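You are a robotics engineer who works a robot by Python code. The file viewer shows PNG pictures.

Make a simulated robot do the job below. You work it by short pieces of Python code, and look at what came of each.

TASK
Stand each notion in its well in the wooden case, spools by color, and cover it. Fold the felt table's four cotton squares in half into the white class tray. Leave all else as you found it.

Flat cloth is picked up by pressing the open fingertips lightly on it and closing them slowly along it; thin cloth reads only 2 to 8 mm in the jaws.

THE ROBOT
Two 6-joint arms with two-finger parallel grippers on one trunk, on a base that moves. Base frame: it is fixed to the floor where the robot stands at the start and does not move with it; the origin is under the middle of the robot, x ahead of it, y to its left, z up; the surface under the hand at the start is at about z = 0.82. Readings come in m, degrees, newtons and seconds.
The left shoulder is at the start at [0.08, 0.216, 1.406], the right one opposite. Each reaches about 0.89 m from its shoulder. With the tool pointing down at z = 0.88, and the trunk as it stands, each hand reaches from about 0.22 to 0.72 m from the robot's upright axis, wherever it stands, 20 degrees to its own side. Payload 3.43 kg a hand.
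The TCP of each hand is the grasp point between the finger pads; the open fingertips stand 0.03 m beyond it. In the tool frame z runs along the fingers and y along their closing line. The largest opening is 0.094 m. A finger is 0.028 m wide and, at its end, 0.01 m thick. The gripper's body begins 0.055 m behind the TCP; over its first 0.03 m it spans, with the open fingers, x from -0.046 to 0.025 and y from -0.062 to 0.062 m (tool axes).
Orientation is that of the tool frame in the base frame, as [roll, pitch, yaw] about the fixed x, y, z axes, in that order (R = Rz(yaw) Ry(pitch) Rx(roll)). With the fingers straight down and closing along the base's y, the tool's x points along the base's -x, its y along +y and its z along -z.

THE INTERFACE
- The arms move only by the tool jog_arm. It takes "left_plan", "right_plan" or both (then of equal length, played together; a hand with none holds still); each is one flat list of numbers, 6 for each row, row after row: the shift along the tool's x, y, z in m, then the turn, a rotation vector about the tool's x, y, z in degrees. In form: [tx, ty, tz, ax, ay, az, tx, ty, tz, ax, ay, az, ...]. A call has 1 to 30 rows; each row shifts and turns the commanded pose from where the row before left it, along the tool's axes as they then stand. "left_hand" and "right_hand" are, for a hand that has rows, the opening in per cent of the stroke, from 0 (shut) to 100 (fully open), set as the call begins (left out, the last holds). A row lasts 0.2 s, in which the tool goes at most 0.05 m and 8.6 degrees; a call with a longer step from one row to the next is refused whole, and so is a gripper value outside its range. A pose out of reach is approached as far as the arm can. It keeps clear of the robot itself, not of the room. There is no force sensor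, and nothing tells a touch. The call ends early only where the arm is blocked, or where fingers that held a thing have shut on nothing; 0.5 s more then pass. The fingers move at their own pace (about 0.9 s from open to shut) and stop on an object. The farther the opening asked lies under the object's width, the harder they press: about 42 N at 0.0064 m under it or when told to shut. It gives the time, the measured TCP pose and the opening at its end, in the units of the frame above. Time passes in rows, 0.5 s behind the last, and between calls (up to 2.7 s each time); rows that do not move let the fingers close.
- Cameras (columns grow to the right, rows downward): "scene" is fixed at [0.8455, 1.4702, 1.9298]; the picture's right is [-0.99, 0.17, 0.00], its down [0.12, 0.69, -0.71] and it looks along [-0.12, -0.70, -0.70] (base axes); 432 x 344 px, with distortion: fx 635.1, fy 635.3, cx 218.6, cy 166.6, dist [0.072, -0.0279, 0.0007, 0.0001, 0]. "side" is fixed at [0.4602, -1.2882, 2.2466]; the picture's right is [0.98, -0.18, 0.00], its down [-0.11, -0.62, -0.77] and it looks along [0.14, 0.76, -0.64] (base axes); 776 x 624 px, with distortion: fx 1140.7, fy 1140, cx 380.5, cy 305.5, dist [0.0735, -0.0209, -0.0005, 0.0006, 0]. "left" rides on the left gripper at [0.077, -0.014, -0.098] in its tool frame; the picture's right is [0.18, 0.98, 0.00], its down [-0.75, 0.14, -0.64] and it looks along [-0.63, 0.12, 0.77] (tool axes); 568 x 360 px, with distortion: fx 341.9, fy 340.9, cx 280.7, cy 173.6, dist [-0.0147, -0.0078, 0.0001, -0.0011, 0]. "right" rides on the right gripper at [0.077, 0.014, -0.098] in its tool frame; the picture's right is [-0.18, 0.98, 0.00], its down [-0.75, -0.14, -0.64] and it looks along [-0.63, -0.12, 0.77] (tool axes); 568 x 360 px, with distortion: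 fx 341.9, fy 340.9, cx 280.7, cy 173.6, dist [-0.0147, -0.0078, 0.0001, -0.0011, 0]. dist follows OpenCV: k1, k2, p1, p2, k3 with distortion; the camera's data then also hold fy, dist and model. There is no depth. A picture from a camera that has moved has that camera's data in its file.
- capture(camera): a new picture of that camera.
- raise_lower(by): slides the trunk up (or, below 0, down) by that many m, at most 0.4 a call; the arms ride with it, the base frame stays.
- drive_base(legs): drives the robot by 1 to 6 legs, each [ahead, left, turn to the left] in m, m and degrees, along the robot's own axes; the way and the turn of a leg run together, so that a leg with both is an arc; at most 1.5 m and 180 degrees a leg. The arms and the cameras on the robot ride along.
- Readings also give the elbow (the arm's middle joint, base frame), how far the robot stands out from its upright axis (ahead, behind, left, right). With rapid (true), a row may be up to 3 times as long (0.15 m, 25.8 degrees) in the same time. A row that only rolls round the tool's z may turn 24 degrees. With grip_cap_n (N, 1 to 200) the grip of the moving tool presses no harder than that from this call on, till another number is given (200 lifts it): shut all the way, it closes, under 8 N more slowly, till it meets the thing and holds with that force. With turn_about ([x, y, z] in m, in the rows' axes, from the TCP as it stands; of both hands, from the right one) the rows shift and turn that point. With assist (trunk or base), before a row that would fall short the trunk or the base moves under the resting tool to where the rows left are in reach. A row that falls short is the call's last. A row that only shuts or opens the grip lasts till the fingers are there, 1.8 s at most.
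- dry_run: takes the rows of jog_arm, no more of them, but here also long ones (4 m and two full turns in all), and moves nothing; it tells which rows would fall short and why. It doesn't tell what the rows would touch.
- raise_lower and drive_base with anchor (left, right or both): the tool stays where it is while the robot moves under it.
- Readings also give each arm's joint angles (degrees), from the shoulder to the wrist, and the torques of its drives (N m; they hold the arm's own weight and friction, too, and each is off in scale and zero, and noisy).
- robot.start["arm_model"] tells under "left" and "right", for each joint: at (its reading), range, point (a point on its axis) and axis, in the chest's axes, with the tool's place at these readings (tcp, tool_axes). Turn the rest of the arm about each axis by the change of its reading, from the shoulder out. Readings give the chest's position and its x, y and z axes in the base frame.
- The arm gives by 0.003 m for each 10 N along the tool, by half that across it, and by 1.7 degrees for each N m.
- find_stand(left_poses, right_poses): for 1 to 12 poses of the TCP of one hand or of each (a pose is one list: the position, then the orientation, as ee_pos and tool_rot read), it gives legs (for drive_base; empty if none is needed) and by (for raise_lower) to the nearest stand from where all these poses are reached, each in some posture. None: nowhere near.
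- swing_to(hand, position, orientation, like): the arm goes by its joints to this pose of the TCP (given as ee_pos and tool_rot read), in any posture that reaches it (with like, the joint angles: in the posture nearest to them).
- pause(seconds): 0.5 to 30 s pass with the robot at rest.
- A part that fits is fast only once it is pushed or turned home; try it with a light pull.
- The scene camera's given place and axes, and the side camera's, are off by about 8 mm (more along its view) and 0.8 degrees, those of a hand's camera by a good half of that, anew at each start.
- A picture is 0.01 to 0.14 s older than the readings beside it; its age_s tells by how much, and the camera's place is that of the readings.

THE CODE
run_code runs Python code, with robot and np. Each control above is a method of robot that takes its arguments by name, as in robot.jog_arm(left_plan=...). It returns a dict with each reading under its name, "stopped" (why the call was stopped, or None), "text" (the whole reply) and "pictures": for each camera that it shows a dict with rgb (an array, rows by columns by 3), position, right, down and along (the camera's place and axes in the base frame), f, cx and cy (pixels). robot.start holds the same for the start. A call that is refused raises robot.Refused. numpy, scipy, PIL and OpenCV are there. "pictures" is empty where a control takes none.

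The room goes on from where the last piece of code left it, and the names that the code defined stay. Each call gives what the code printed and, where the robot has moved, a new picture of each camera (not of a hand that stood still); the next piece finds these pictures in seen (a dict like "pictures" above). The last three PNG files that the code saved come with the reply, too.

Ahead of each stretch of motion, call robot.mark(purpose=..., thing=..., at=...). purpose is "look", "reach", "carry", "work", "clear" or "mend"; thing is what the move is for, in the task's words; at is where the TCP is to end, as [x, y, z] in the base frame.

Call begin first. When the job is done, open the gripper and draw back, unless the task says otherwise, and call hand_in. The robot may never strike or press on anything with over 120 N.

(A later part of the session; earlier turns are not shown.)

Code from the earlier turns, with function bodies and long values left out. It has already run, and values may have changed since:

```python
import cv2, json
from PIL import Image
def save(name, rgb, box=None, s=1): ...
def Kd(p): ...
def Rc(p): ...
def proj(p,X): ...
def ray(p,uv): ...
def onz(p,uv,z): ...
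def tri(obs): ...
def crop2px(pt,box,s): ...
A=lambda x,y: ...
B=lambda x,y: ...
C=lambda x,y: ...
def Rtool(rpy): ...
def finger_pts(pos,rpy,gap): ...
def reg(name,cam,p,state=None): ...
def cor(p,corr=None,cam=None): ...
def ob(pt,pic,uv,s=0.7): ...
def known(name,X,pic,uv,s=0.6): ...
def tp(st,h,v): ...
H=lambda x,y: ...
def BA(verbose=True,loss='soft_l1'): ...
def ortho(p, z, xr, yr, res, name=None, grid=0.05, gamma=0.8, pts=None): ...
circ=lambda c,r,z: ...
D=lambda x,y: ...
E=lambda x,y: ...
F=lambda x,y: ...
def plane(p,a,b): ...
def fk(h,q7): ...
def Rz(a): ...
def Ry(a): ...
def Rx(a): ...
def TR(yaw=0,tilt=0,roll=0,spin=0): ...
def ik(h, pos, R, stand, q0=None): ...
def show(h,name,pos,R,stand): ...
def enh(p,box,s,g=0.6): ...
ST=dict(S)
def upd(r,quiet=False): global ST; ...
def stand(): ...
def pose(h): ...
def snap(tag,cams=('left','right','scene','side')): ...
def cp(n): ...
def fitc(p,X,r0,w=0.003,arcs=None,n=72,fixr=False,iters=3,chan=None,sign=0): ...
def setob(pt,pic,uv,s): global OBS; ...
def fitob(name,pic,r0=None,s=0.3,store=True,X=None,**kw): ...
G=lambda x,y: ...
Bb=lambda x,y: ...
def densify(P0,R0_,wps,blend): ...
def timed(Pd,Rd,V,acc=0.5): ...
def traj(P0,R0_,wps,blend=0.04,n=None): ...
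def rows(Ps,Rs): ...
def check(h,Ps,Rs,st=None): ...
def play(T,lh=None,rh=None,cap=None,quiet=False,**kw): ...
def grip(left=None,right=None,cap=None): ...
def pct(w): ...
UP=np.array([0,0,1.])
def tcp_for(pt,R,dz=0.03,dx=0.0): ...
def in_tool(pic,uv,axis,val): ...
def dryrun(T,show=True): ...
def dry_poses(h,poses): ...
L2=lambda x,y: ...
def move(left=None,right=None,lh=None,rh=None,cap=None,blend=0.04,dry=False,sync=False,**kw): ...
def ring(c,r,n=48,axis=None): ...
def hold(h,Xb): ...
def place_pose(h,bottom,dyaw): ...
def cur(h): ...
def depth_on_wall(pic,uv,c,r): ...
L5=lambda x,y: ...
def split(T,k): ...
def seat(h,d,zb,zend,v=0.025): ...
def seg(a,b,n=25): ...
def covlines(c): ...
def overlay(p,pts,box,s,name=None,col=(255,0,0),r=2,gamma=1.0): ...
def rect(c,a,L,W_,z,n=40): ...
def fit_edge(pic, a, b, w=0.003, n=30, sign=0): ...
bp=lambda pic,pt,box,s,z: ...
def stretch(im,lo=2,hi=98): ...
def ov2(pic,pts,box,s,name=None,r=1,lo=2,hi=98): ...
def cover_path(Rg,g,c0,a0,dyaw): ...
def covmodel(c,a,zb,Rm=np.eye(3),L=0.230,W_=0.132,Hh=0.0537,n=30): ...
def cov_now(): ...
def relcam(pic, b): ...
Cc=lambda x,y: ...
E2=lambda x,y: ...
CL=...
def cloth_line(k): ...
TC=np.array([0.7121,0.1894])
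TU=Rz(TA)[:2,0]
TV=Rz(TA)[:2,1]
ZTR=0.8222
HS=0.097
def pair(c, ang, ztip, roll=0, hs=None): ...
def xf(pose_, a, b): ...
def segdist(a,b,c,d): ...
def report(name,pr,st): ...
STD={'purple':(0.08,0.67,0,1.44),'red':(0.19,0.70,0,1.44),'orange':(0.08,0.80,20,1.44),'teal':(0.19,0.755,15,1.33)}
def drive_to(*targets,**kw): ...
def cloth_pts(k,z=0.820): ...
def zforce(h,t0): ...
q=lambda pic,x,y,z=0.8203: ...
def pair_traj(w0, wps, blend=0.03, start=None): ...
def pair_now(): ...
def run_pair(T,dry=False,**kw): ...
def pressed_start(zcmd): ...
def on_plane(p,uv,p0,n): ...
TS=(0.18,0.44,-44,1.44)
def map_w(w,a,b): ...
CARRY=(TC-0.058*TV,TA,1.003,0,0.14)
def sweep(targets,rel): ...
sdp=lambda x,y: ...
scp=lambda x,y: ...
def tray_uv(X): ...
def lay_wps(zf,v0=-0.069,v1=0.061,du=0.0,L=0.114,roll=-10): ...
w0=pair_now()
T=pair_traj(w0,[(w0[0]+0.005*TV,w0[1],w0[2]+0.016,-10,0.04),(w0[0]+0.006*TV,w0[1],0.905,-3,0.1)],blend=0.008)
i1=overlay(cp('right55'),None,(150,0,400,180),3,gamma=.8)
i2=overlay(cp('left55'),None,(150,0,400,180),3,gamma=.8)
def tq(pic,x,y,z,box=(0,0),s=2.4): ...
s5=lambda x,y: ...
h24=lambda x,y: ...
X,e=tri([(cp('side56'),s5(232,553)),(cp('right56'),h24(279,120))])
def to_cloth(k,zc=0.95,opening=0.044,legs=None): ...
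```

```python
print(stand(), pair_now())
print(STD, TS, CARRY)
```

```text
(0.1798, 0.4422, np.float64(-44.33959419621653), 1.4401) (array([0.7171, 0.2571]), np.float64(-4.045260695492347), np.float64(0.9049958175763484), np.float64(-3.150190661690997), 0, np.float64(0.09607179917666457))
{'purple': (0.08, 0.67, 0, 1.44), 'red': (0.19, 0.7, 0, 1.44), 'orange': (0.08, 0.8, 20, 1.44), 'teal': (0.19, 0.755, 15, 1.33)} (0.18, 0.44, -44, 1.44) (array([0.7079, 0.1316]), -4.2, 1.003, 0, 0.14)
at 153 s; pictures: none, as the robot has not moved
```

```python
c,a=to_cloth('red',legs=[(0.17,0.57,-22)])
pr=pair(c,a,0.875)
r=move(left=[pr['left']],right=[pr['right']],sync=True)
print(pair_now())
T0={h:np.array(ST[h+'_joint torques']) for h in ('left','right')}
snap('57')
ims=[overlay(cp(h+'57'),cloth_pts('red'),(0,0,568,360),1.5,r=1) for h in ('left','right')]
Image.fromarray(np.vstack(ims)).save('ov.png')
```

```text
(array([0.6244, 0.0255]), np.float64(45.37777303552247), 0.95, 0, 0.2, 0.097)
left: 11 rows, ik err 0.0001, lowest elbow [0.54 0.44 1.13] q min [ -11.   25.   71.   -0. -103.   29.] max [ 11.  32.  75.   2. -97. 101.] max step 9.0
right: 11 rows, ik err 0.0001, lowest elbow [0.27 0.19 1.13] q min [ -49.   26.   64.   -3. -104.  -76.] max [-14.  33.  78.   0. -95.   9.] max step 11.0
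t 156.2 stopped None base [0.179, 0.4455, -44.3] chest [0.1796, 0.4421, 1.4401]
  left [0.6929, 0.0944, 0.9803] [180.0, -0.1, -134.7] gap 0.0439 q [-11.2, 31.9, 0.0, 70.8, 0.1, -102.7, 100.9]
  right [0.5568, -0.0443, 0.9796] [179.7, 0.0, -134.6] gap 0.0439 q [-13.9, 33.0, 0.0, 68.7, 0.0, -102.0, -75.8]
    left err mm [ 0.3 -0.1  0.3] deg [-0.07  0.07 -0.08]
    right err mm [ 0.5 -0.7 -0.4] deg [0.21 0.21 0.02]
pair (array([0.6248, 0.0251]), np.float64(45.495821701246165), np.float64(0.9499502284625893), np.float64(0.15017079084357032), 0, np.float64(0.09713510740825931))
legs [[-0.079, 0.102, 22.348], [-0.005, 0.132, 22.0]]
t 159.5 stopped None base [0.1848, 0.6938, 0.4] chest [0.1886, 0.699, 1.4401]
  left [0.7982, 0.8114, 0.9803] [-180.0, -0.2, -90.1] gap 0.0439 q [-11.2, 31.9, 0.0, 70.8, 0.1, -102.7, 100.9]
  right [0.7986, 0.6178, 0.9797] [179.7, -0.2, -90.0] gap 0.0439 q [-14.0, 33.0, 0.0, 68.8, 0.0, -102.0, -75.7]
stand [0.189 0.699 0.327 1.44 ] [0.66, 0.4, 0.33, 0.37]
left: 4 rows, ik err 0.0000, lowest elbow [0.49 0.87 1.15] q min [ -12.   32.   56.    0. -103.  101.] max [-11.  33.  71.   0. -89. 101.] max step 5.0
right: 4 rows, ik err 0.0000, lowest elbow [0.49 0.54 1.16] q min [ -14.   33.   55.   -0. -102.  -76.] max [-14.  33.  69.   0. -88. -76.] max step 5.0
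t 161.4 stopped None base [0.1848, 0.6935, 0.4] chest [0.1885, 0.6964, 1.44]
  left [0.8, 0.8078, 0.905] [-180.0, -0.1, -90.1] gap 0.0439 q [-11.4, 32.6, 0.0, 56.1, 0.1, -88.6, 101.0]
  right [0.7988, 0.6148, 0.9046] [-179.9, 0.3, -90.5] gap 0.0439 q [-13.8, 33.1, 0.0, 55.0, 0.3, -88.0, -75.4]
    left err mm [ 0.2 -1.9  0. ] deg [-0.1   0.    0.18]
    right err mm [ 0.  -0.9 -0.4] deg [ 0.3  -0.1  -0.22]
(array([0.7994, 0.7114]), np.float64(89.65936949957032), np.float64(0.8748002513085769), np.float64(-0.05062740641709571), 0, np.float64(0.09639742282590506))
at 161 s; pictures: scene, right, left, side, ov.png
```

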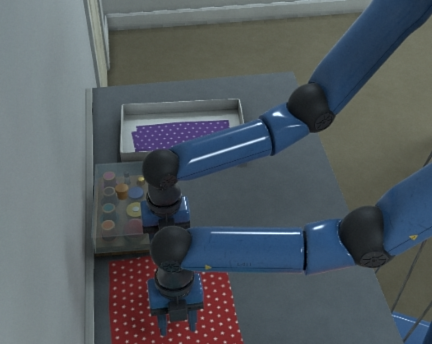

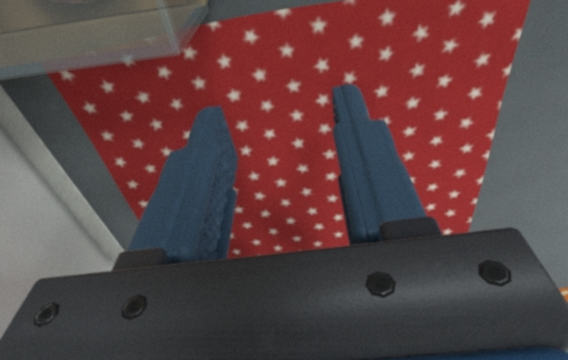

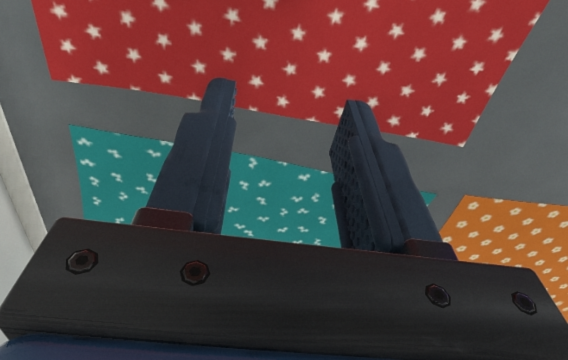

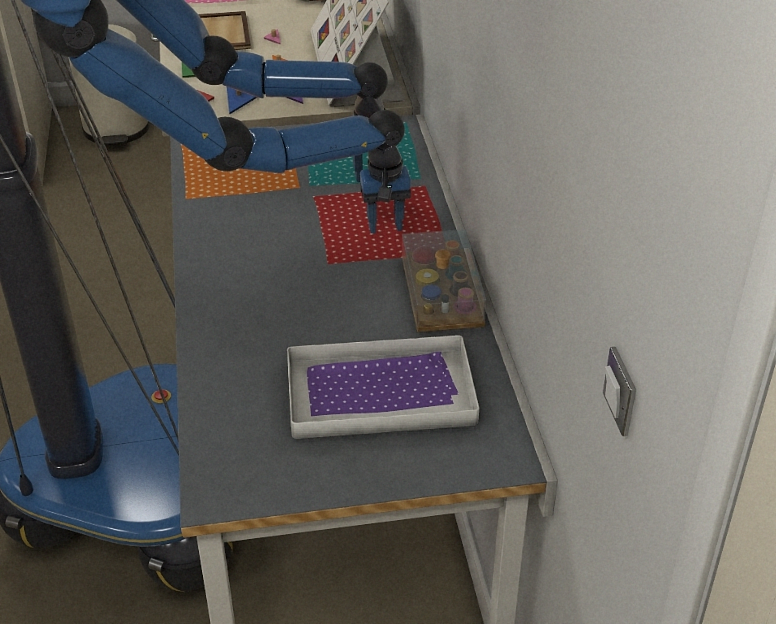

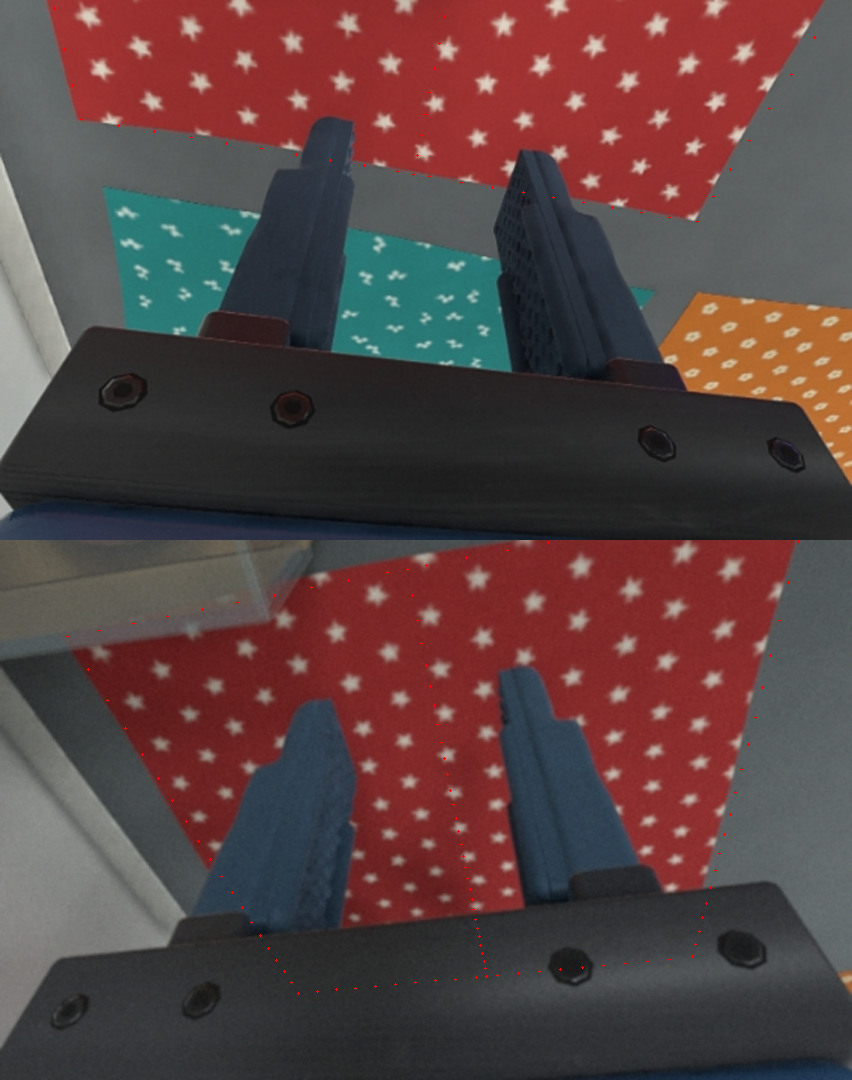

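```python
def edge_meas(name,k,colfun,z=0.820):
    p=cp(name); c=CL[k]; im=p['rgb'].astype(float); out=[]
    for i in range(4):
        a_,b_=c[i],c[(i+1)%4]; d=(b_-a_)/np.linalg.norm(b_-a_); n=np.array([d[1],-d[0]])
        if n@(a_-c.mean(0))<0: n=-n
        res=[]
        for s in np.linspace(0.08,0.92,22):
            m=a_+s*(b_-a_); ts=np.linspace(-0.012,0.012,97)
            P=np.array([np.r_[m+t*n,z] for t in ts]); cc=(P-p['position'])@Rc(p).T
            if (cc[:,2]<0.02).any() or (np.hypot(cc[:,0],cc[:,1])>1.2*cc[:,2]).any(): continue
            uv=np.array(proj(p,P))
            if uv[:,0].min()<1 or uv[:,0].max()>566 or uv[:,1].min()<1 or uv[:,1].max()>358: continue
            v=cv2.remap(im.astype(np.float32),uv[:,0].astype(np.float32)[None],uv[:,1].astype(np.float32)[None],cv2.INTER_LINEAR)[0]
            f=colfun(v)
            hi=np.median(f[:12]); lo=np.median(f[-12:])
            if hi-lo<20: continue
            idx=np.where(f>(hi+lo)/2)[0]
            res.append((round(s,2),round(1000*ts[idx.max()],1)))
        print(name,'edge',i,'normal',n.round(2),res)
for h in('left','right'): edge_meas(h+'57','red',lambda v:v[:,0]-v[:,1])
print(CL['red'])
```

```text
left57 edge 0 normal [-0.01 -1.  ] []
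left57 edge 1 normal [ 1.   -0.01] [(np.float64(0.88), np.float64(1.7)), (np.float64(0.92), np.float64(2.5))]
left57 edge 2 normal [0.01 1.  ] [(np.float64(0.08), np.float64(-1.0)), (np.float64(0.12), np.float64(-1.2)), (np.float64(0.16), np.float64(-2.0)), (np.float64(0.2), np.float64(-2.3)), (np.float64(0.24), np.float64(-1.5)), (np.float64(0.28), np.float64(-2.5)), (np.float64(0.32), np.float64(-3.2)), (np.float64(0.4), np.float64(-0.8)), (np.float64(0.44), np.float64(-2.8)), (np.float64(0.48), np.float64(-1.2)), (np.float64(0.52), np.float64(-0.5)), (np.float64(0.56), np.float64(-1.0)), (np.float64(0.6), np.float64(-1.5)), (np.float64(0.64), np.float64(-0.5)), (np.float64(0.76), np.float64(-2.8)), (np.float64(0.8), np.float64(-1.2)), (np.float64(0.84), np.float64(-3.0)), (np.float64(0.88), np.float64(-1.2)), (np.float64(0.92), np.float64(-0.3))]
left57 edge 3 normal [-1.  0.] [(np.float64(0.08), np.float64(-4.8)), (np.float64(0.12), np.float64(-3.8)), (np.float64(0.16), np.float64(-8.2)), (np.float64(0.2), np.float64(-4.5)), (np.float64(0.24), np.float64(-8.2)), (np.float64(0.28), np.float64(-4.8)), (np.float64(0.32), np.float64(-6.8))]
right57 edge 0 normal [-0.01 -1.  ] [(np.float64(0.6), np.float64(3.8)), (np.float64(0.64), np.float64(3.8)), (np.float64(0.68), np.float64(3.0)), (np.float64(0.72), np.float64(-8.2)), (np.float64(0.76), np.float64(-8.0)), (np.float64(0.8), np.float64(-7.5)), (np.float64(0.84), np.float64(-7.0)), (np.float64(0.88), np.float64(-6.5)), (np.float64(0.92), np.float64(-6.0))]
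right57 edge 1 normal [ 1.   -0.01] [(np.float64(0.08), np.float64(1.7)), (np.float64(0.16), np.float64(1.5)), (np.float64(0.24), np.float64(2.3)), (np.float64(0.28), np.float64(3.5)), (np.float64(0.32), np.float64(3.2)), (np.float64(0.36), np.float64(4.2)), (np.float64(0.4), np.float64(4.2))]
right57 edge 2 normal [0.01 1.  ] []
right57 edge 3 normal [-1.  0.] [(np.float64(0.28), np.float64(-4.5)), (np.float64(0.32), np.float64(-6.2)), (np.float64(0.36), np.float64(-4.0)), (np.float64(0.4), np.float64(-6.2)), (np.float64(0.44), np.float64(-3.8)), (np.float64(0.48), np.float64(-6.0)), (np.float64(0.52), np.float64(-3.5)), (np.float64(0.56), np.float64(-4.2)), (np.float64(0.6), np.float64(-3.5)), (np.float64(0.64), np.float64(-6.5)), (np.float64(0.68), np.float64(-3.8)), (np.float64(0.72), np.float64(-4.5)), (np.float64(0.76), np.float64(-3.5)), (np.float64(0.8), np.float64(-5.0)), (np.float64(0.84), np.float64(-2.8)), (np.float64(0.88), np.float64(-4.8)), (np.float64(0.92), np.float64(-1.5))]
[[0.672  0.587 ]
 [0.9253 0.585 ]
 [0.9274 0.8376]
 [0.6724 0.8412]]
at 161 s; pictures: none, as the robot has not moved
```

```python
CL['red']=CL['red']+np.array([0.003,-0.0015])
c,a=cloth_line('red')
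pa=pair(c,a,0.826); pb=pair(c,a,0.8178)
r=move(left=[(*pa['left'],0.08),(*pb['left'],0.015)],right=[(*pa['right'],0.08),(*pb['right'],0.015)],sync=True,blend=0.002)
print(pair_now())
for h in T0: print(h,zforce(h,T0[h]))
snap('58',('left','right'))
```

```text
left: 7 rows, ik err 0.0001, lowest elbow [0.49 0.87 1.15] q min [-11.  33.  36.   0. -89. 101.] max [-11.  38.  56.   0. -74. 101.] max step 5.0
right: 7 rows, ik err 0.0001, lowest elbow [0.49 0.54 1.16] q min [-14.  33.  34.   0. -88. -76.] max [-14.  39.  55.   0. -73. -75.] max step 5.0
t 163.2 stopped None base [0.1847, 0.6935, 0.4] chest [0.1869, 0.6963, 1.4403]
  left [0.8021, 0.8081, 0.8505] [180.0, 0.4, -90.6] gap 0.0439 q [-11.4, 37.5, 0.0, 37.0, -0.4, -74.6, 100.6]
  right [0.8015, 0.6138, 0.851] [180.0, -0.2, -90.0] gap 0.0439 q [-13.8, 38.7, 0.0, 35.0, -0.2, -73.7, -75.9]
    left err mm [-0.7 -0.1  2.7] deg [ 0.4  -0.   -0.32]
    right err mm [-0.3 -0.4  3.2] deg [-0.2   0.    0.28]
(array([0.8018, 0.711 ]), np.float64(89.82271063686136), np.float64(0.8207504569245523), np.float64(-0.0017849674831198422), 0, np.float64(0.09730785921557893))
left (1.2689031629032912, array([-0.43, -0.86,  0.24]))
right (3.4258386632870264, array([-1.68, -1.39,  0.13]))
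at 163 s; pictures: scene, right, left, side
```

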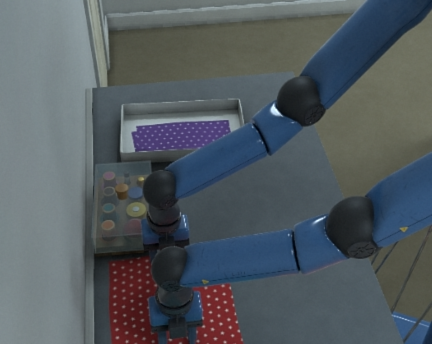

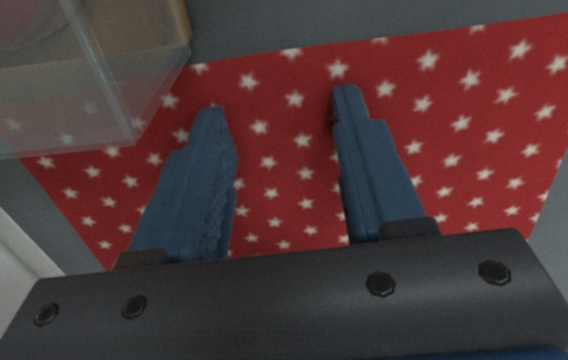

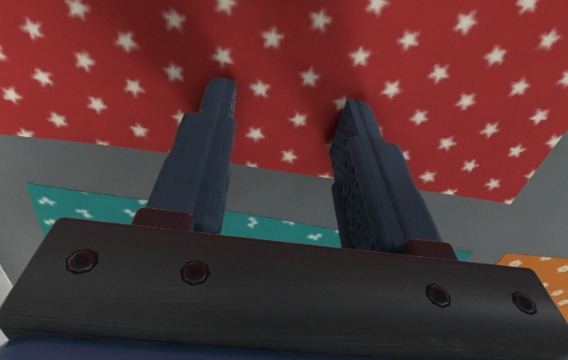

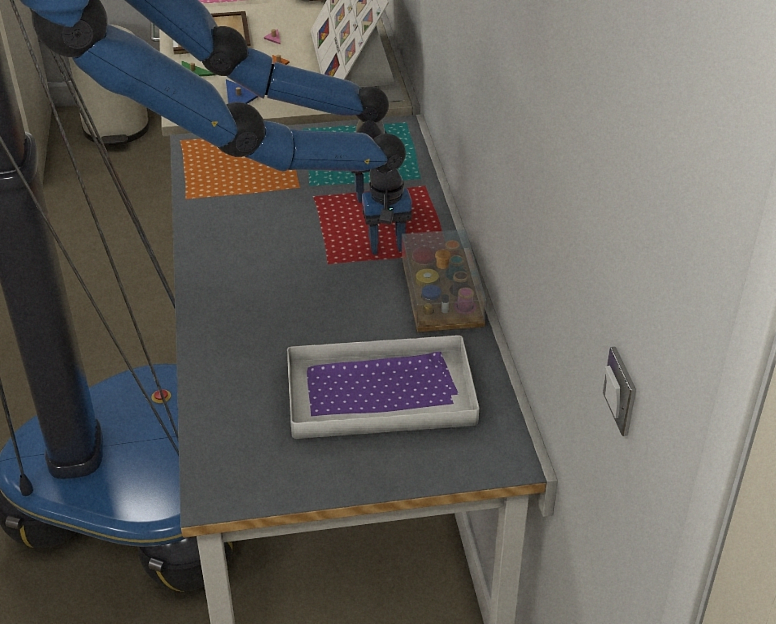

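```python
robot.mark(purpose='work',thing='red cotton square',at=[float(x) for x in pose('right')[0]])
lp=[0.]*48; rp=[0.]*48; lp[2]=0.0009; rp[2]=0.0004
r=upd(robot.jog_arm(left_plan=lp,right_plan=rp,left_hand=0,right_hand=0,grip_cap_n=25))
print(pair_now())
for h in T0: print(h,zforce(h,T0[h]))
snap('59')
for h in('left','right'): edge_meas(h+'59','red',lambda v:v[:,0]-v[:,1])
ims=[overlay(cp(h+'59'),cloth_pts('red'),(0,0,568,360),1.5,r=1,col=(255,255,0)) for h in ('left','right')]
Image.fromarray(np.vstack(ims)).save('ov.png')
```

```text
t 166.8 stopped None base [0.1848, 0.6935, 0.4] chest [0.1864, 0.6962, 1.4402]
  left [0.8029, 0.8078, 0.8504] [180.0, 0.0, -90.5] gap 0.0018 q [-11.3, 37.9, 0.0, 36.3, 0.0, -74.2, 100.5]
  right [0.8013, 0.6143, 0.8511] [-179.8, 0.1, -89.9] gap 0.0018 q [-13.7, 38.4, 0.0, 35.5, 0.0, -73.7, -76.1]
(array([0.8022, 0.7111]), np.float64(89.55710558838992), np.float64(0.8207501142312946), np.float64(-0.09952183223212259), 0, np.float64(0.09672725233615397))
left (2.8503790986129123, array([-0.93, -2.01,  0.45]))
right (5.293288754944259, array([-3.09, -1.23,  0.  ]))
left59 edge 0 normal [-0.01 -1.  ] []
left59 edge 1 normal [ 1.   -0.01] []
left59 edge 2 normal [0.01 1.  ] [(np.float64(0.08), np.float64(1.5)), (np.float64(0.12), np.float64(-1.7)), (np.float64(0.16), np.float64(0.5)), (np.float64(0.2), np.float64(-0.5)), (np.float64(0.24), np.float64(-2.3)), (np.float64(0.28), np.float64(-1.2)), (np.float64(0.32), np.float64(-1.0)), (np.float64(0.36), np.float64(-1.7)), (np.float64(0.4), np.float64(-1.5)), (np.float64(0.64), np.float64(-4.0)), (np.float64(0.68), np.float64(-2.3)), (np.float64(0.72), np.float64(0.0)), (np.float64(0.76), np.float64(-0.3)), (np.float64(0.8), np.float64(-2.8)), (np.float64(0.84), np.float64(0.3)), (np.float64(0.88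), np.float64(1.2)), (np.float64(0.92), np.float64(1.0))]
left59 edge 3 normal [-1.  0.] []
right59 edge 0 normal [-0.01 -1.  ] [(np.float64(0.32), np.float64(0.3)), (np.float64(0.36), np.float64(0.0)), (np.float64(0.4), np.float64(-0.5)), (np.float64(0.44), np.float64(0.5)), (np.float64(0.48), np.float64(1.0)), (np.float64(0.52), np.float64(2.5)), (np.float64(0.56), np.float64(0.0)), (np.float64(0.6), np.float64(2.5)), (np.float64(0.64), np.float64(0.5)), (np.float64(0.68), np.float64(-5.2)), (np.float64(0.72), np.float64(0.5))]
right59 edge 1 normal [ 1.   -0.01] []
right59 edge 2 normal [0.01 1.  ] []
right59 edge 3 normal [-1.  0.] []
at 167 s; pictures: scene, right, left, side, ov.png
```

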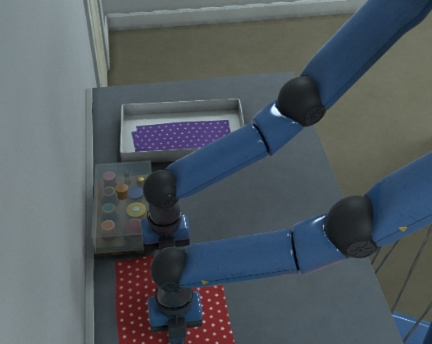

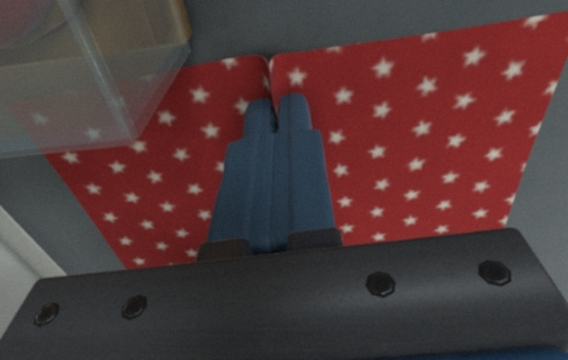

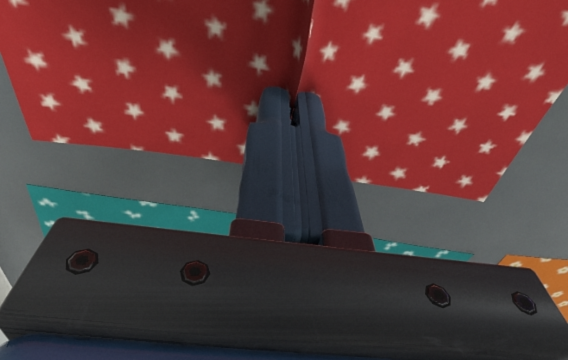

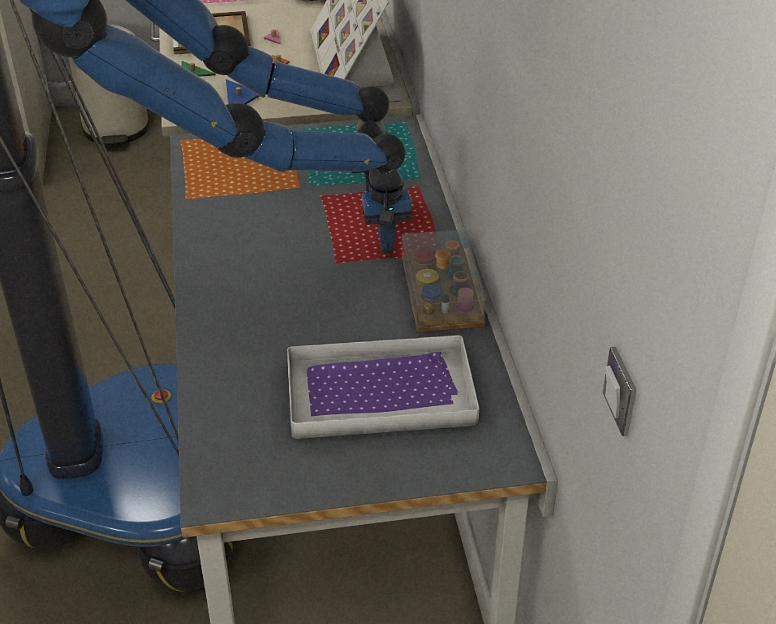

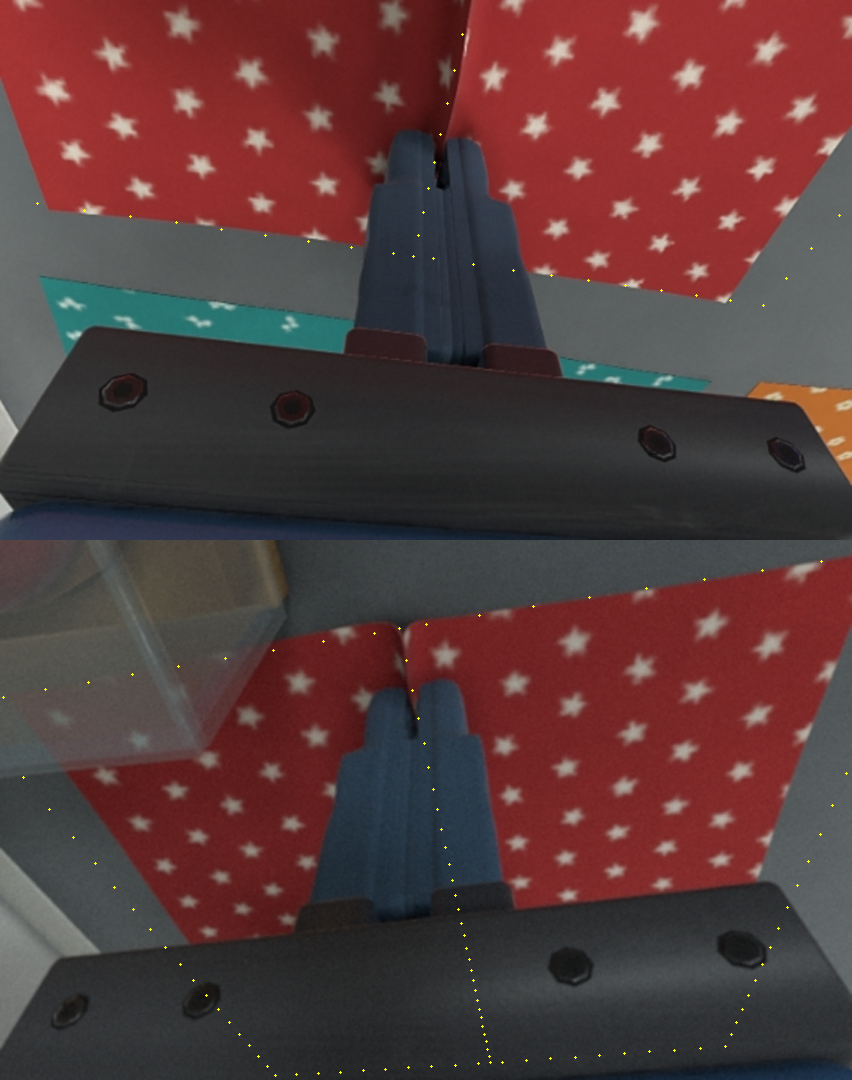

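```python
pL=cp('left59'); pR=cp('right59')
for nm,p,pts in (('L far corner',pL,[(49/1.5,209/1.5)]),('L near corner',pL,[(726/1.5,301/1.5)]),('R near edge',pR,[(835/1.5,(690-540)/1.5),(765/1.5,(870-540)/1.5)]),('R far edge',pR,[(75/1.5,(785-540)/1.5),(186/1.5,(940-540)/1.5)])):
    print(nm,[np.round(onz(p,uv,0.820),4) for uv in pts])
wc=map_w(CARRY,TS,stand()); print(wc)
st=stand()
for e in (0.13,-0.13):
    rel=Rz(st[2])[:2,:2].T@(wc[0]+e*Rz(wc[1])[:2,0]-np.array(st[:2]))
    print(np.round(sweep([(0.17,0.57,-22),TS[:3]],rel),3))
```

```text
L far corner [array([0.914 , 0.8381, 0.82  ])]
L near corner [array([0.6898, 0.8402, 0.82  ])]
R near edge [array([0.6877, 0.6217, 0.82  ]), array([0.6893, 0.695 , 0.82  ])]
R far edge [array([0.9138, 0.6159, 0.82  ]), array([0.9179, 0.6999, 0.82  ])]
(array([0.7796, 0.8441]), np.float64(40.09793536809661), 1.0032, 0, 0.14)
[[  0.187   0.675  -3.418   0.893   0.861]
 [  0.186   0.654  -7.135   0.903   0.794]
 [  0.184   0.632 -10.851   0.909   0.726]
 [  0.181   0.611 -14.567   0.91    0.657]
 [  0.176   0.59  -18.284   0.906   0.589]
 [  0.17    0.57  -22.      0.899   0.521]
 [  0.175   0.549 -25.667   0.899   0.454]
 [  0.179   0.527 -29.333   0.895   0.386]
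 [  0.181   0.505 -33.      0.887   0.319]
 [  0.182   0.484 -36.667   0.875   0.252]
 [  0.182   0.462 -40.333   0.858   0.187]
 [  0.18    0.44  -44.      0.838   0.122]]
[[  0.187   0.675  -3.418   0.684   0.707]
 [  0.186   0.654  -7.135   0.684   0.653]
 [  0.184   0.632 -10.851   0.681   0.6  ]
 [  0.181   0.611 -14.567   0.675   0.547]
 [  0.176   0.59  -18.284   0.665   0.494]
 [  0.17    0.57  -22.      0.651   0.442]
 [  0.175   0.549 -25.667   0.647   0.39 ]
 [  0.179   0.527 -29.333   0.64    0.339]
 [  0.181   0.505 -33.      0.629   0.288]
 [  0.182   0.484 -36.667   0.615   0.238]
 [  0.182   0.462 -40.333   0.598   0.189]
 [  0.18    0.44  -44.      0.578   0.141]]
at 167 s; pictures: none, as the robot has not moved
```

```python
w0=pair_now(); w0=(w0[0],w0[1],0.8172,0,0,w0[5]); c,ang,hs=w0[0],w0[1],w0[5]
wc=map_w(CARRY,TS,stand())
robot.mark(purpose='carry',thing='red cotton square',at=[float(x) for x in pair(*CARRY[:4])['right'][0]])
wps=[(c,ang,0.84,0,0.04),(c+np.array([0,0.004]),ang,0.95,0,0.08),(c+0.5*(wc[0]-c),0.5*(ang+wc[1]),0.99,0,0.13),(*wc[:4],0.13,hs-0.0008)]
T=pair_traj(w0,wps,start=pressed_start(0.8472),blend=0.015)
r=run_pair(T)
snap('60')
```

```text
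left: 22 rows, ik err 0.0001, lowest elbow [0.49 0.87 1.16] q min [ -11.   33.   34.    0. -105.   41.] max [ -1.  42.  69.   0. -73. 100.] max step 6.0
right: 22 rows, ik err 0.0000, lowest elbow [0.46 0.58 1.15] q min [ -34.   30.   33.    0. -112.  -76.] max [-14.  39.  81.   0. -72.  -6.] max step 7.0
t 172.3 stopped None base [0.1848, 0.6935, 0.4] chest [0.1887, 0.6963, 1.4401]
  left [0.8524, 0.9059, 1.0331] [179.8, 0.1, -140.0] gap 0.0018 q [-1.0, 41.7, 0.0, 63.0, -0.3, -104.6, 40.7]
  right [0.708, 0.7828, 1.034] [179.9, -0.5, -140.1] gap 0.0018 q [-34.2, 32.5, 0.0, 79.6, 0.0, -112.6, -5.4]
    left err mm [-0.6  0.  -0.1] deg [ 0.22  0.05 -0.1 ]
    right err mm [1.8 0.5 0.8] deg [-0.24  0.45 -0.2 ]
pair (array([0.7801, 0.8443]), np.float64(40.462268817205135), np.float64(1.0035507082307626), np.float64(0.15204722951878116), 0, np.float64(0.09503317858744736))
at 173 s; pictures: scene, right, left, side
```

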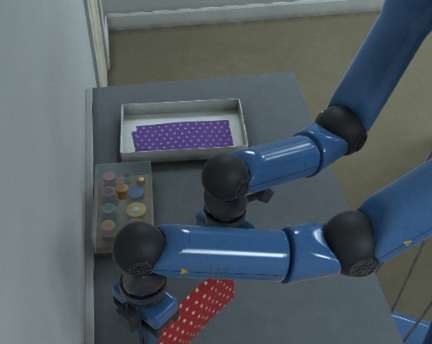

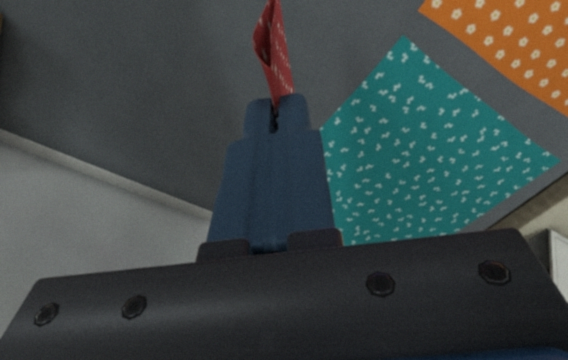

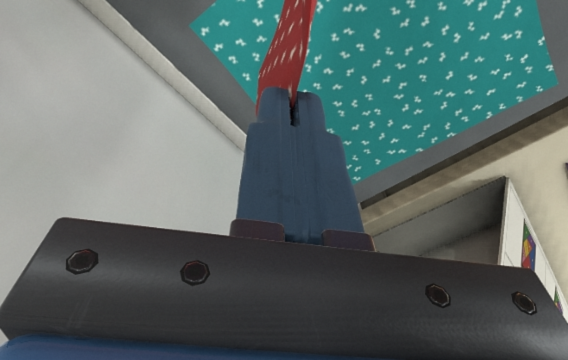

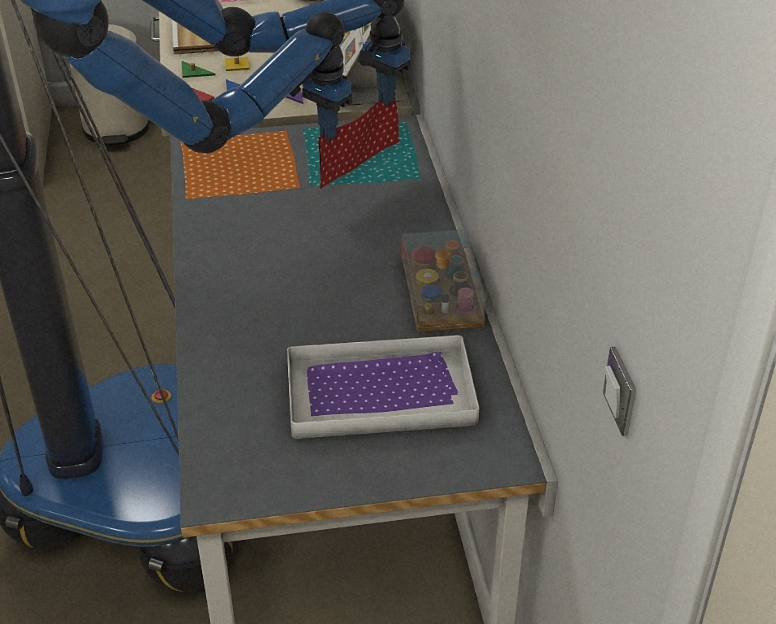

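```python
st=stand(); w=pair_now()
rel=Rz(st[2])[:2,:2].T@(w[0]+0.13*Rz(w[1])[:2,0]-np.array(st[:2]))
print(np.round(sweep([(0.09,0.58,-22),TS[:3]],rel),3))
r=drive_to((0.09,0.58,-22),TS[:3])
print(pair_now())
snap('61')
im=overlay(cp('side61'),None,(260,220,520,450),4,'ov.png',gamma=0.7)
```

```text
[[  0.176   0.674  -3.418   0.879   0.862]
 [  0.161   0.653  -7.135   0.875   0.795]
 [  0.145   0.633 -10.851   0.867   0.728]
 [  0.128   0.614 -14.567   0.855   0.662]
 [  0.109   0.597 -18.284   0.838   0.597]
 [  0.09    0.58  -22.      0.817   0.533]
 [  0.109   0.559 -25.667   0.831   0.466]
 [  0.126   0.537 -29.333   0.841   0.398]
 [  0.142   0.514 -33.      0.846   0.33 ]
 [  0.156   0.49  -36.667   0.847   0.261]
 [  0.169   0.466 -40.333   0.844   0.192]
 [  0.18    0.44  -44.      0.836   0.124]]
legs [[-0.076, -0.134, -22.298], [0.153, -0.069, -22.0]]
t 176.0 stopped None base [0.1836, 0.4457, -43.4] chest [0.1799, 0.4453, 1.4402]
  left [0.8038, 0.1366, 1.0342] [179.9, 0.1, 176.2] gap 0.0018 q [-1.0, 41.6, 0.0, 63.2, -0.2, -104.8, 40.7]
  right [0.6145, 0.1475, 1.0345] [180.0, -0.5, 176.1] gap 0.0018 q [-34.3, 32.4, 0.0, 79.6, 0.0, -112.5, -5.4]
stand [  0.18    0.445 -43.553   1.44 ] [0.71, 0.4, 0.31, 0.35]
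(array([0.709 , 0.1421]), np.float64(-3.28066170447384), np.float64(1.004350616846604), np.float64(0.05224806562505466), 0, np.float64(0.09496419979977118))
at 176 s; pictures: scene, right, left, side, ov.png
```

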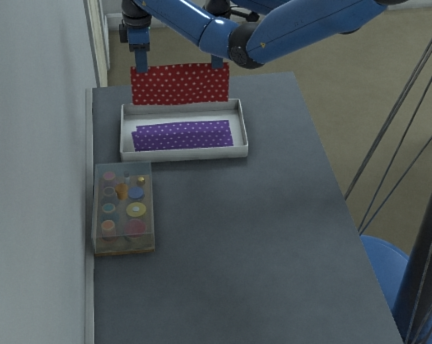

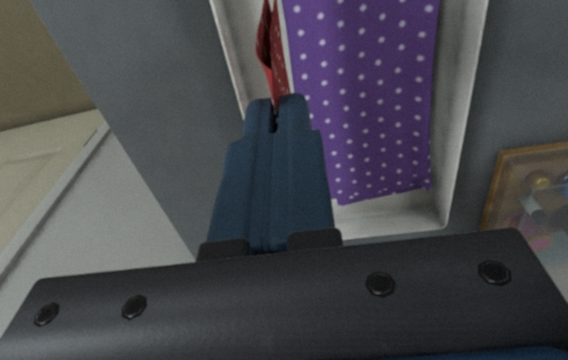

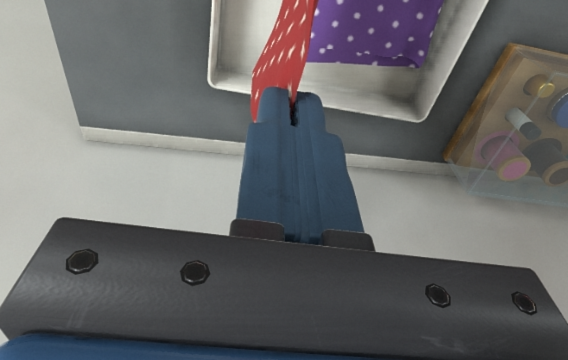

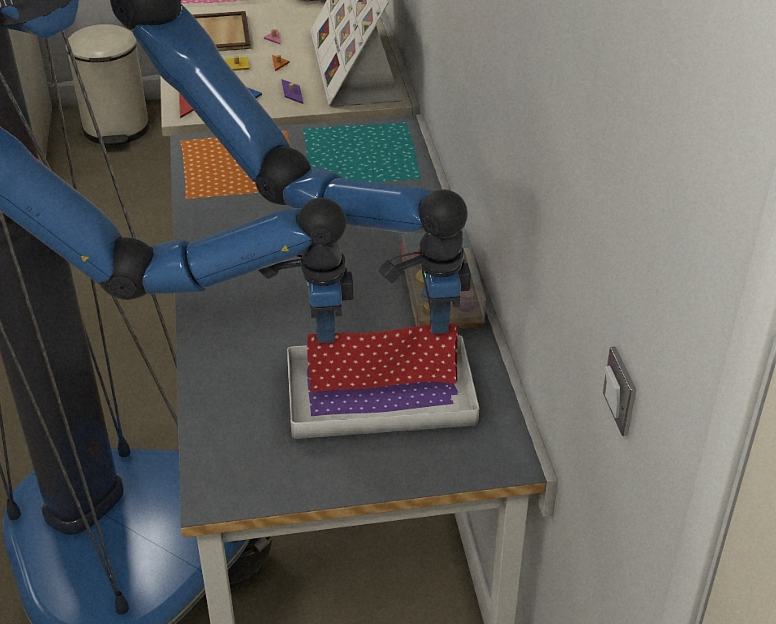

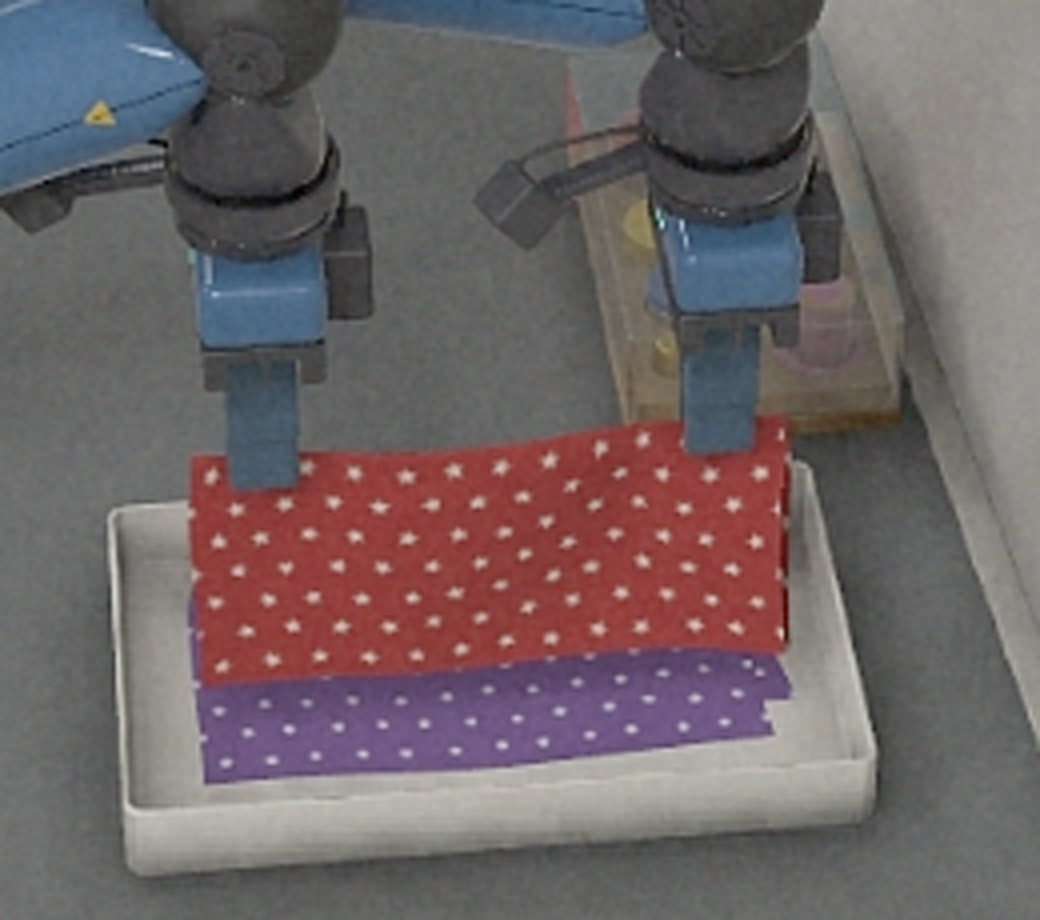

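```python
def tray_pts(z=0.8587,a=0.159,b=0.096):
    P=[np.r_[TC+su*a*TU+sv*b*TV,z] for su,sv in ((-1,-1),(1,-1),(1,1),(-1,1))]
    return np.vstack([seg(P[i],P[(i+1)%4],24) for i in range(4)])
ims=[overlay(cp(h+'61'),np.vstack([tray_pts(),tray_pts(ZTR)]),(100,0,568,260),2,r=1,col=(255,0,0)) for h in ('left','right')]
Image.fromarray(np.vstack(ims)).save('ov.png')
```

```text
at 176 s; pictures: ov.png
```

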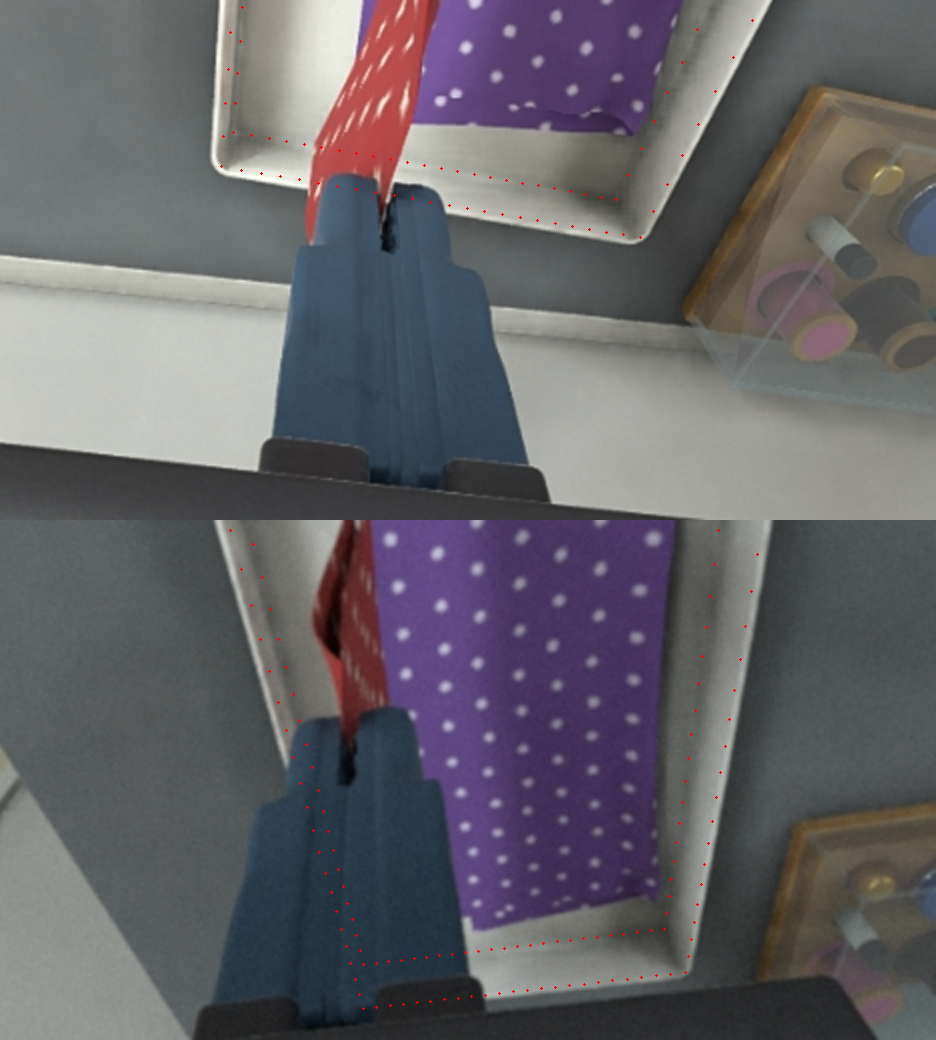

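```python
wps=lay_wps(0.8250,v0=-0.063,v1=0.053,du=0.003)
robot.mark(purpose='work',thing='red cotton square',at=[float(x) for x in pair(*wps[-1][:4])['right'][0]])
r=run_pair(pair_traj(pair_now(),wps,blend=0.012))
snap('62')
im=overlay(cp('side62'),None,(260,250,520,450),4,'ov.png',gamma=0.7)
```

```text
left: 20 rows, ik err 0.0001, lowest elbow [0.55 0.44 1.13] q min [  -2.   26.   48.   -0. -105.   27.] max [ 11.  44.  63.   9. -81.  41.] max step 4.0
right: 20 rows, ik err 0.0000, lowest elbow [0.3  0.21 1.15] q min [ -49.   30.   46.  -10. -113.   -6.] max [-33.  34.  79.  -0. -82.  12.] max step 3.0
t 181.7 stopped None base [0.1836, 0.4456, -43.3] chest [0.1804, 0.4438, 1.4401]
  left [0.8145, 0.2389, 0.869] [-170.0, 0.0, 176.1] gap 0.0018 q [11.3, 26.4, 0.0, 59.3, 8.8, -81.0, 27.3]
  right [0.6247, 0.2527, 0.8685] [-170.3, -0.1, 175.6] gap 0.0018 q [-49.3, 34.1, 0.0, 46.2, -9.6, -82.2, 11.6]
    left err mm [ 0.4 -1.4 -0.5] deg [ 0.  -0.   0.3]
    right err mm [ 0.1 -1.5 -1. ] deg [ 0.31  0.08 -0.2 ]
pair (array([0.7192, 0.2407]), np.float64(-4.205186014832991), np.float64(0.839192354188162), np.float64(-9.849745230839439), 0, np.float64(0.09519911805303696))
at 182 s; pictures: scene, right, left, side, ov.png
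```

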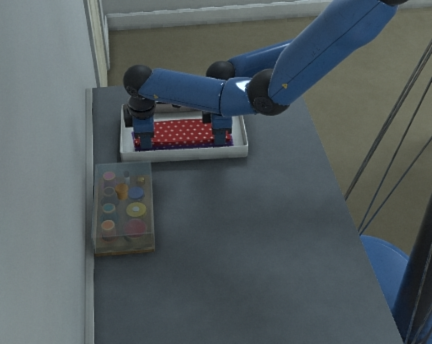

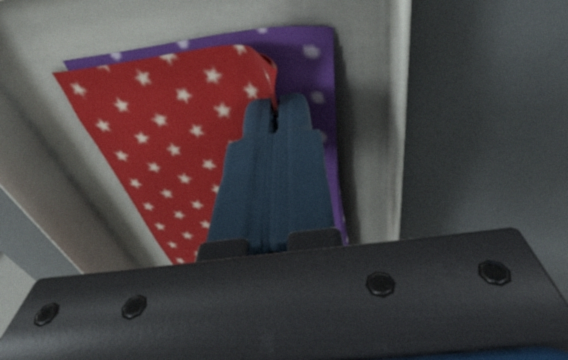

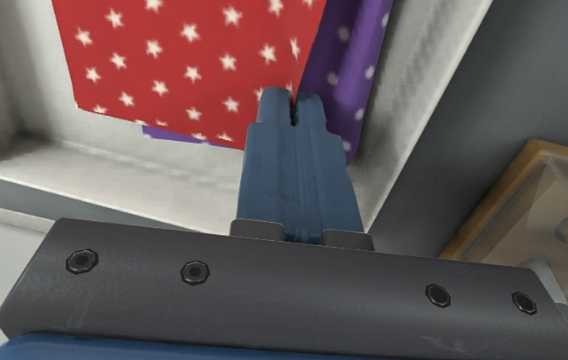

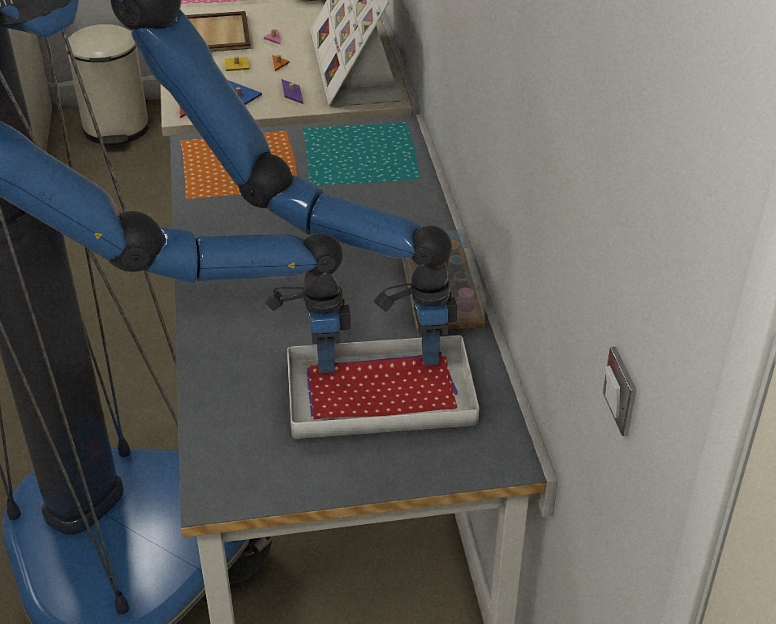

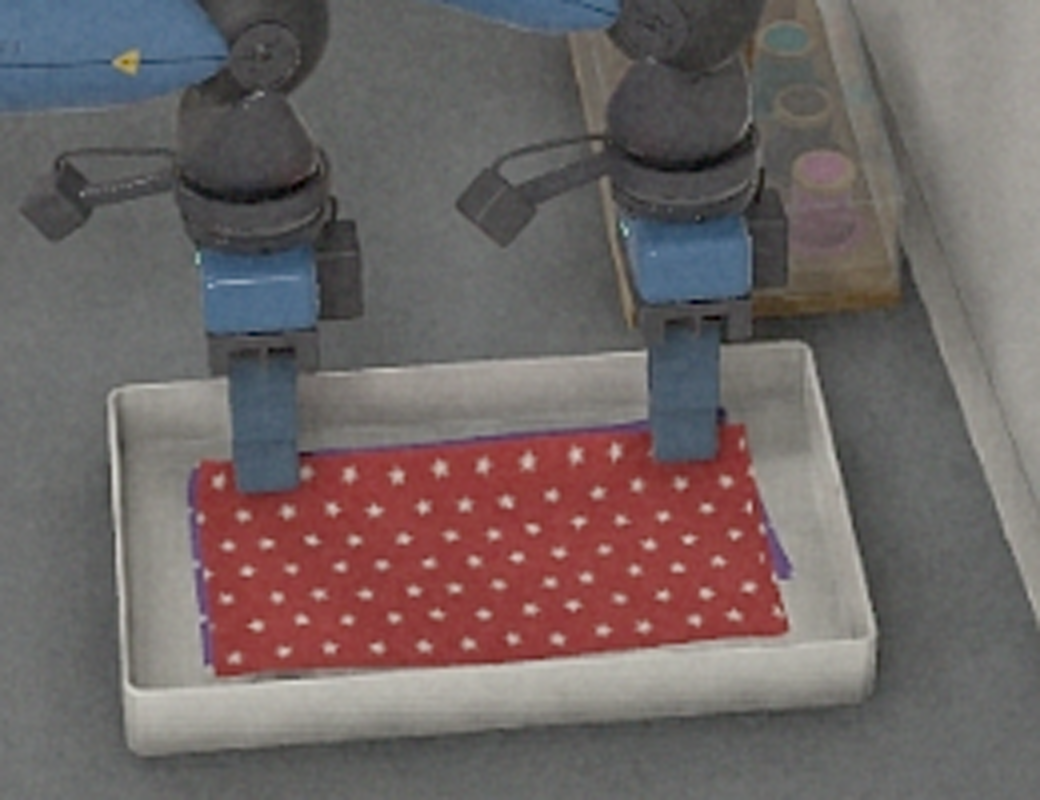

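```python
w=pair_now(); c,ang,z=w[0],w[1],w[2]
robot.mark(purpose='clear',thing='red cotton square',at=[float(x) for x in pair(c+0.006*TV,ang,0.905,-3)['right'][0]])
grip(left=pct(0.015),right=pct(0.015))
r=run_pair(pair_traj(pair_now(),[(c+0.005*TV,ang,z+0.016,-10,0.04),(c+0.006*TV,ang,0.905,-3,0.1)],blend=0.01))
snap('63')
im=overlay(cp('side63'),None,(260,280,520,450),4,gamma=0.7)
im2=overlay(cp('scene63'),None,(105,80,265,170),6.5,gamma=0.7)
Image.fromarray(np.vstack([im,im2])).save('ov.png')
```

```text
t 182.5 stopped None base [0.1836, 0.4455, -43.3] chest [0.1802, 0.4436, 1.4401]
  left [0.8147, 0.2387, 0.8691] [-170.1, 0.0, 175.8] gap 0.015 q [11.3, 26.5, 0.0, 59.1, 8.8, -81.0, 26.9]
  right [0.6248, 0.2526, 0.8692] [-169.8, -0.1, 175.6] gap 0.015 q [-49.5, 34.3, 0.0, 46.0, -10.1, -82.3, 11.9]
    left err mm [ 0.2 -0.2  0.1] deg [ 0.1  -0.01 -0.3 ]
    right err mm [ 0.1 -0.1  0.7] deg [-0.5   0.04  0.  ]
left: 6 rows, ik err 0.0001, lowest elbow [0.55 0.44 1.13] q min [  9.  26.  59.   3. -96.  27.] max [ 12.  27.  70.   9. -81.  30.] max step 4.0
right: 6 rows, ik err 0.0001, lowest elbow [0.31 0.25 1.15] q min [-50.  31.  46. -10. -96.   8.] max [-47.  34.  64.  -3. -82.  12.] max step 5.0
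t 184.2 stopped None base [0.1836, 0.4456, -43.3] chest [0.1803, 0.4439, 1.4401]
  left [0.8142, 0.2415, 0.935] [-176.9, -0.1, 175.8] gap 0.015 q [9.2, 27.4, 0.0, 70.1, 2.7, -96.0, 30.5]
  right [0.6243, 0.2551, 0.9352] [-177.2, 0.0, 176.1] gap 0.015 q [-47.0, 30.7, 0.0, 64.7, -2.8, -95.7, 7.1]
    left err mm [-0.5  0.3  0. ] deg [-0.09  0.11  0.01]
    right err mm [-0.5 -0.1  0.2] deg [ 0.2  -0.01  0.31]
pair (array([0.7191, 0.2468]), np.float64(-4.143535332742906), np.float64(0.9051398806978543), np.float64(-2.949939728444637), 0, np.float64(0.09516314567079387))
at 184 s; pictures: scene, right, left, side, ov.png
```

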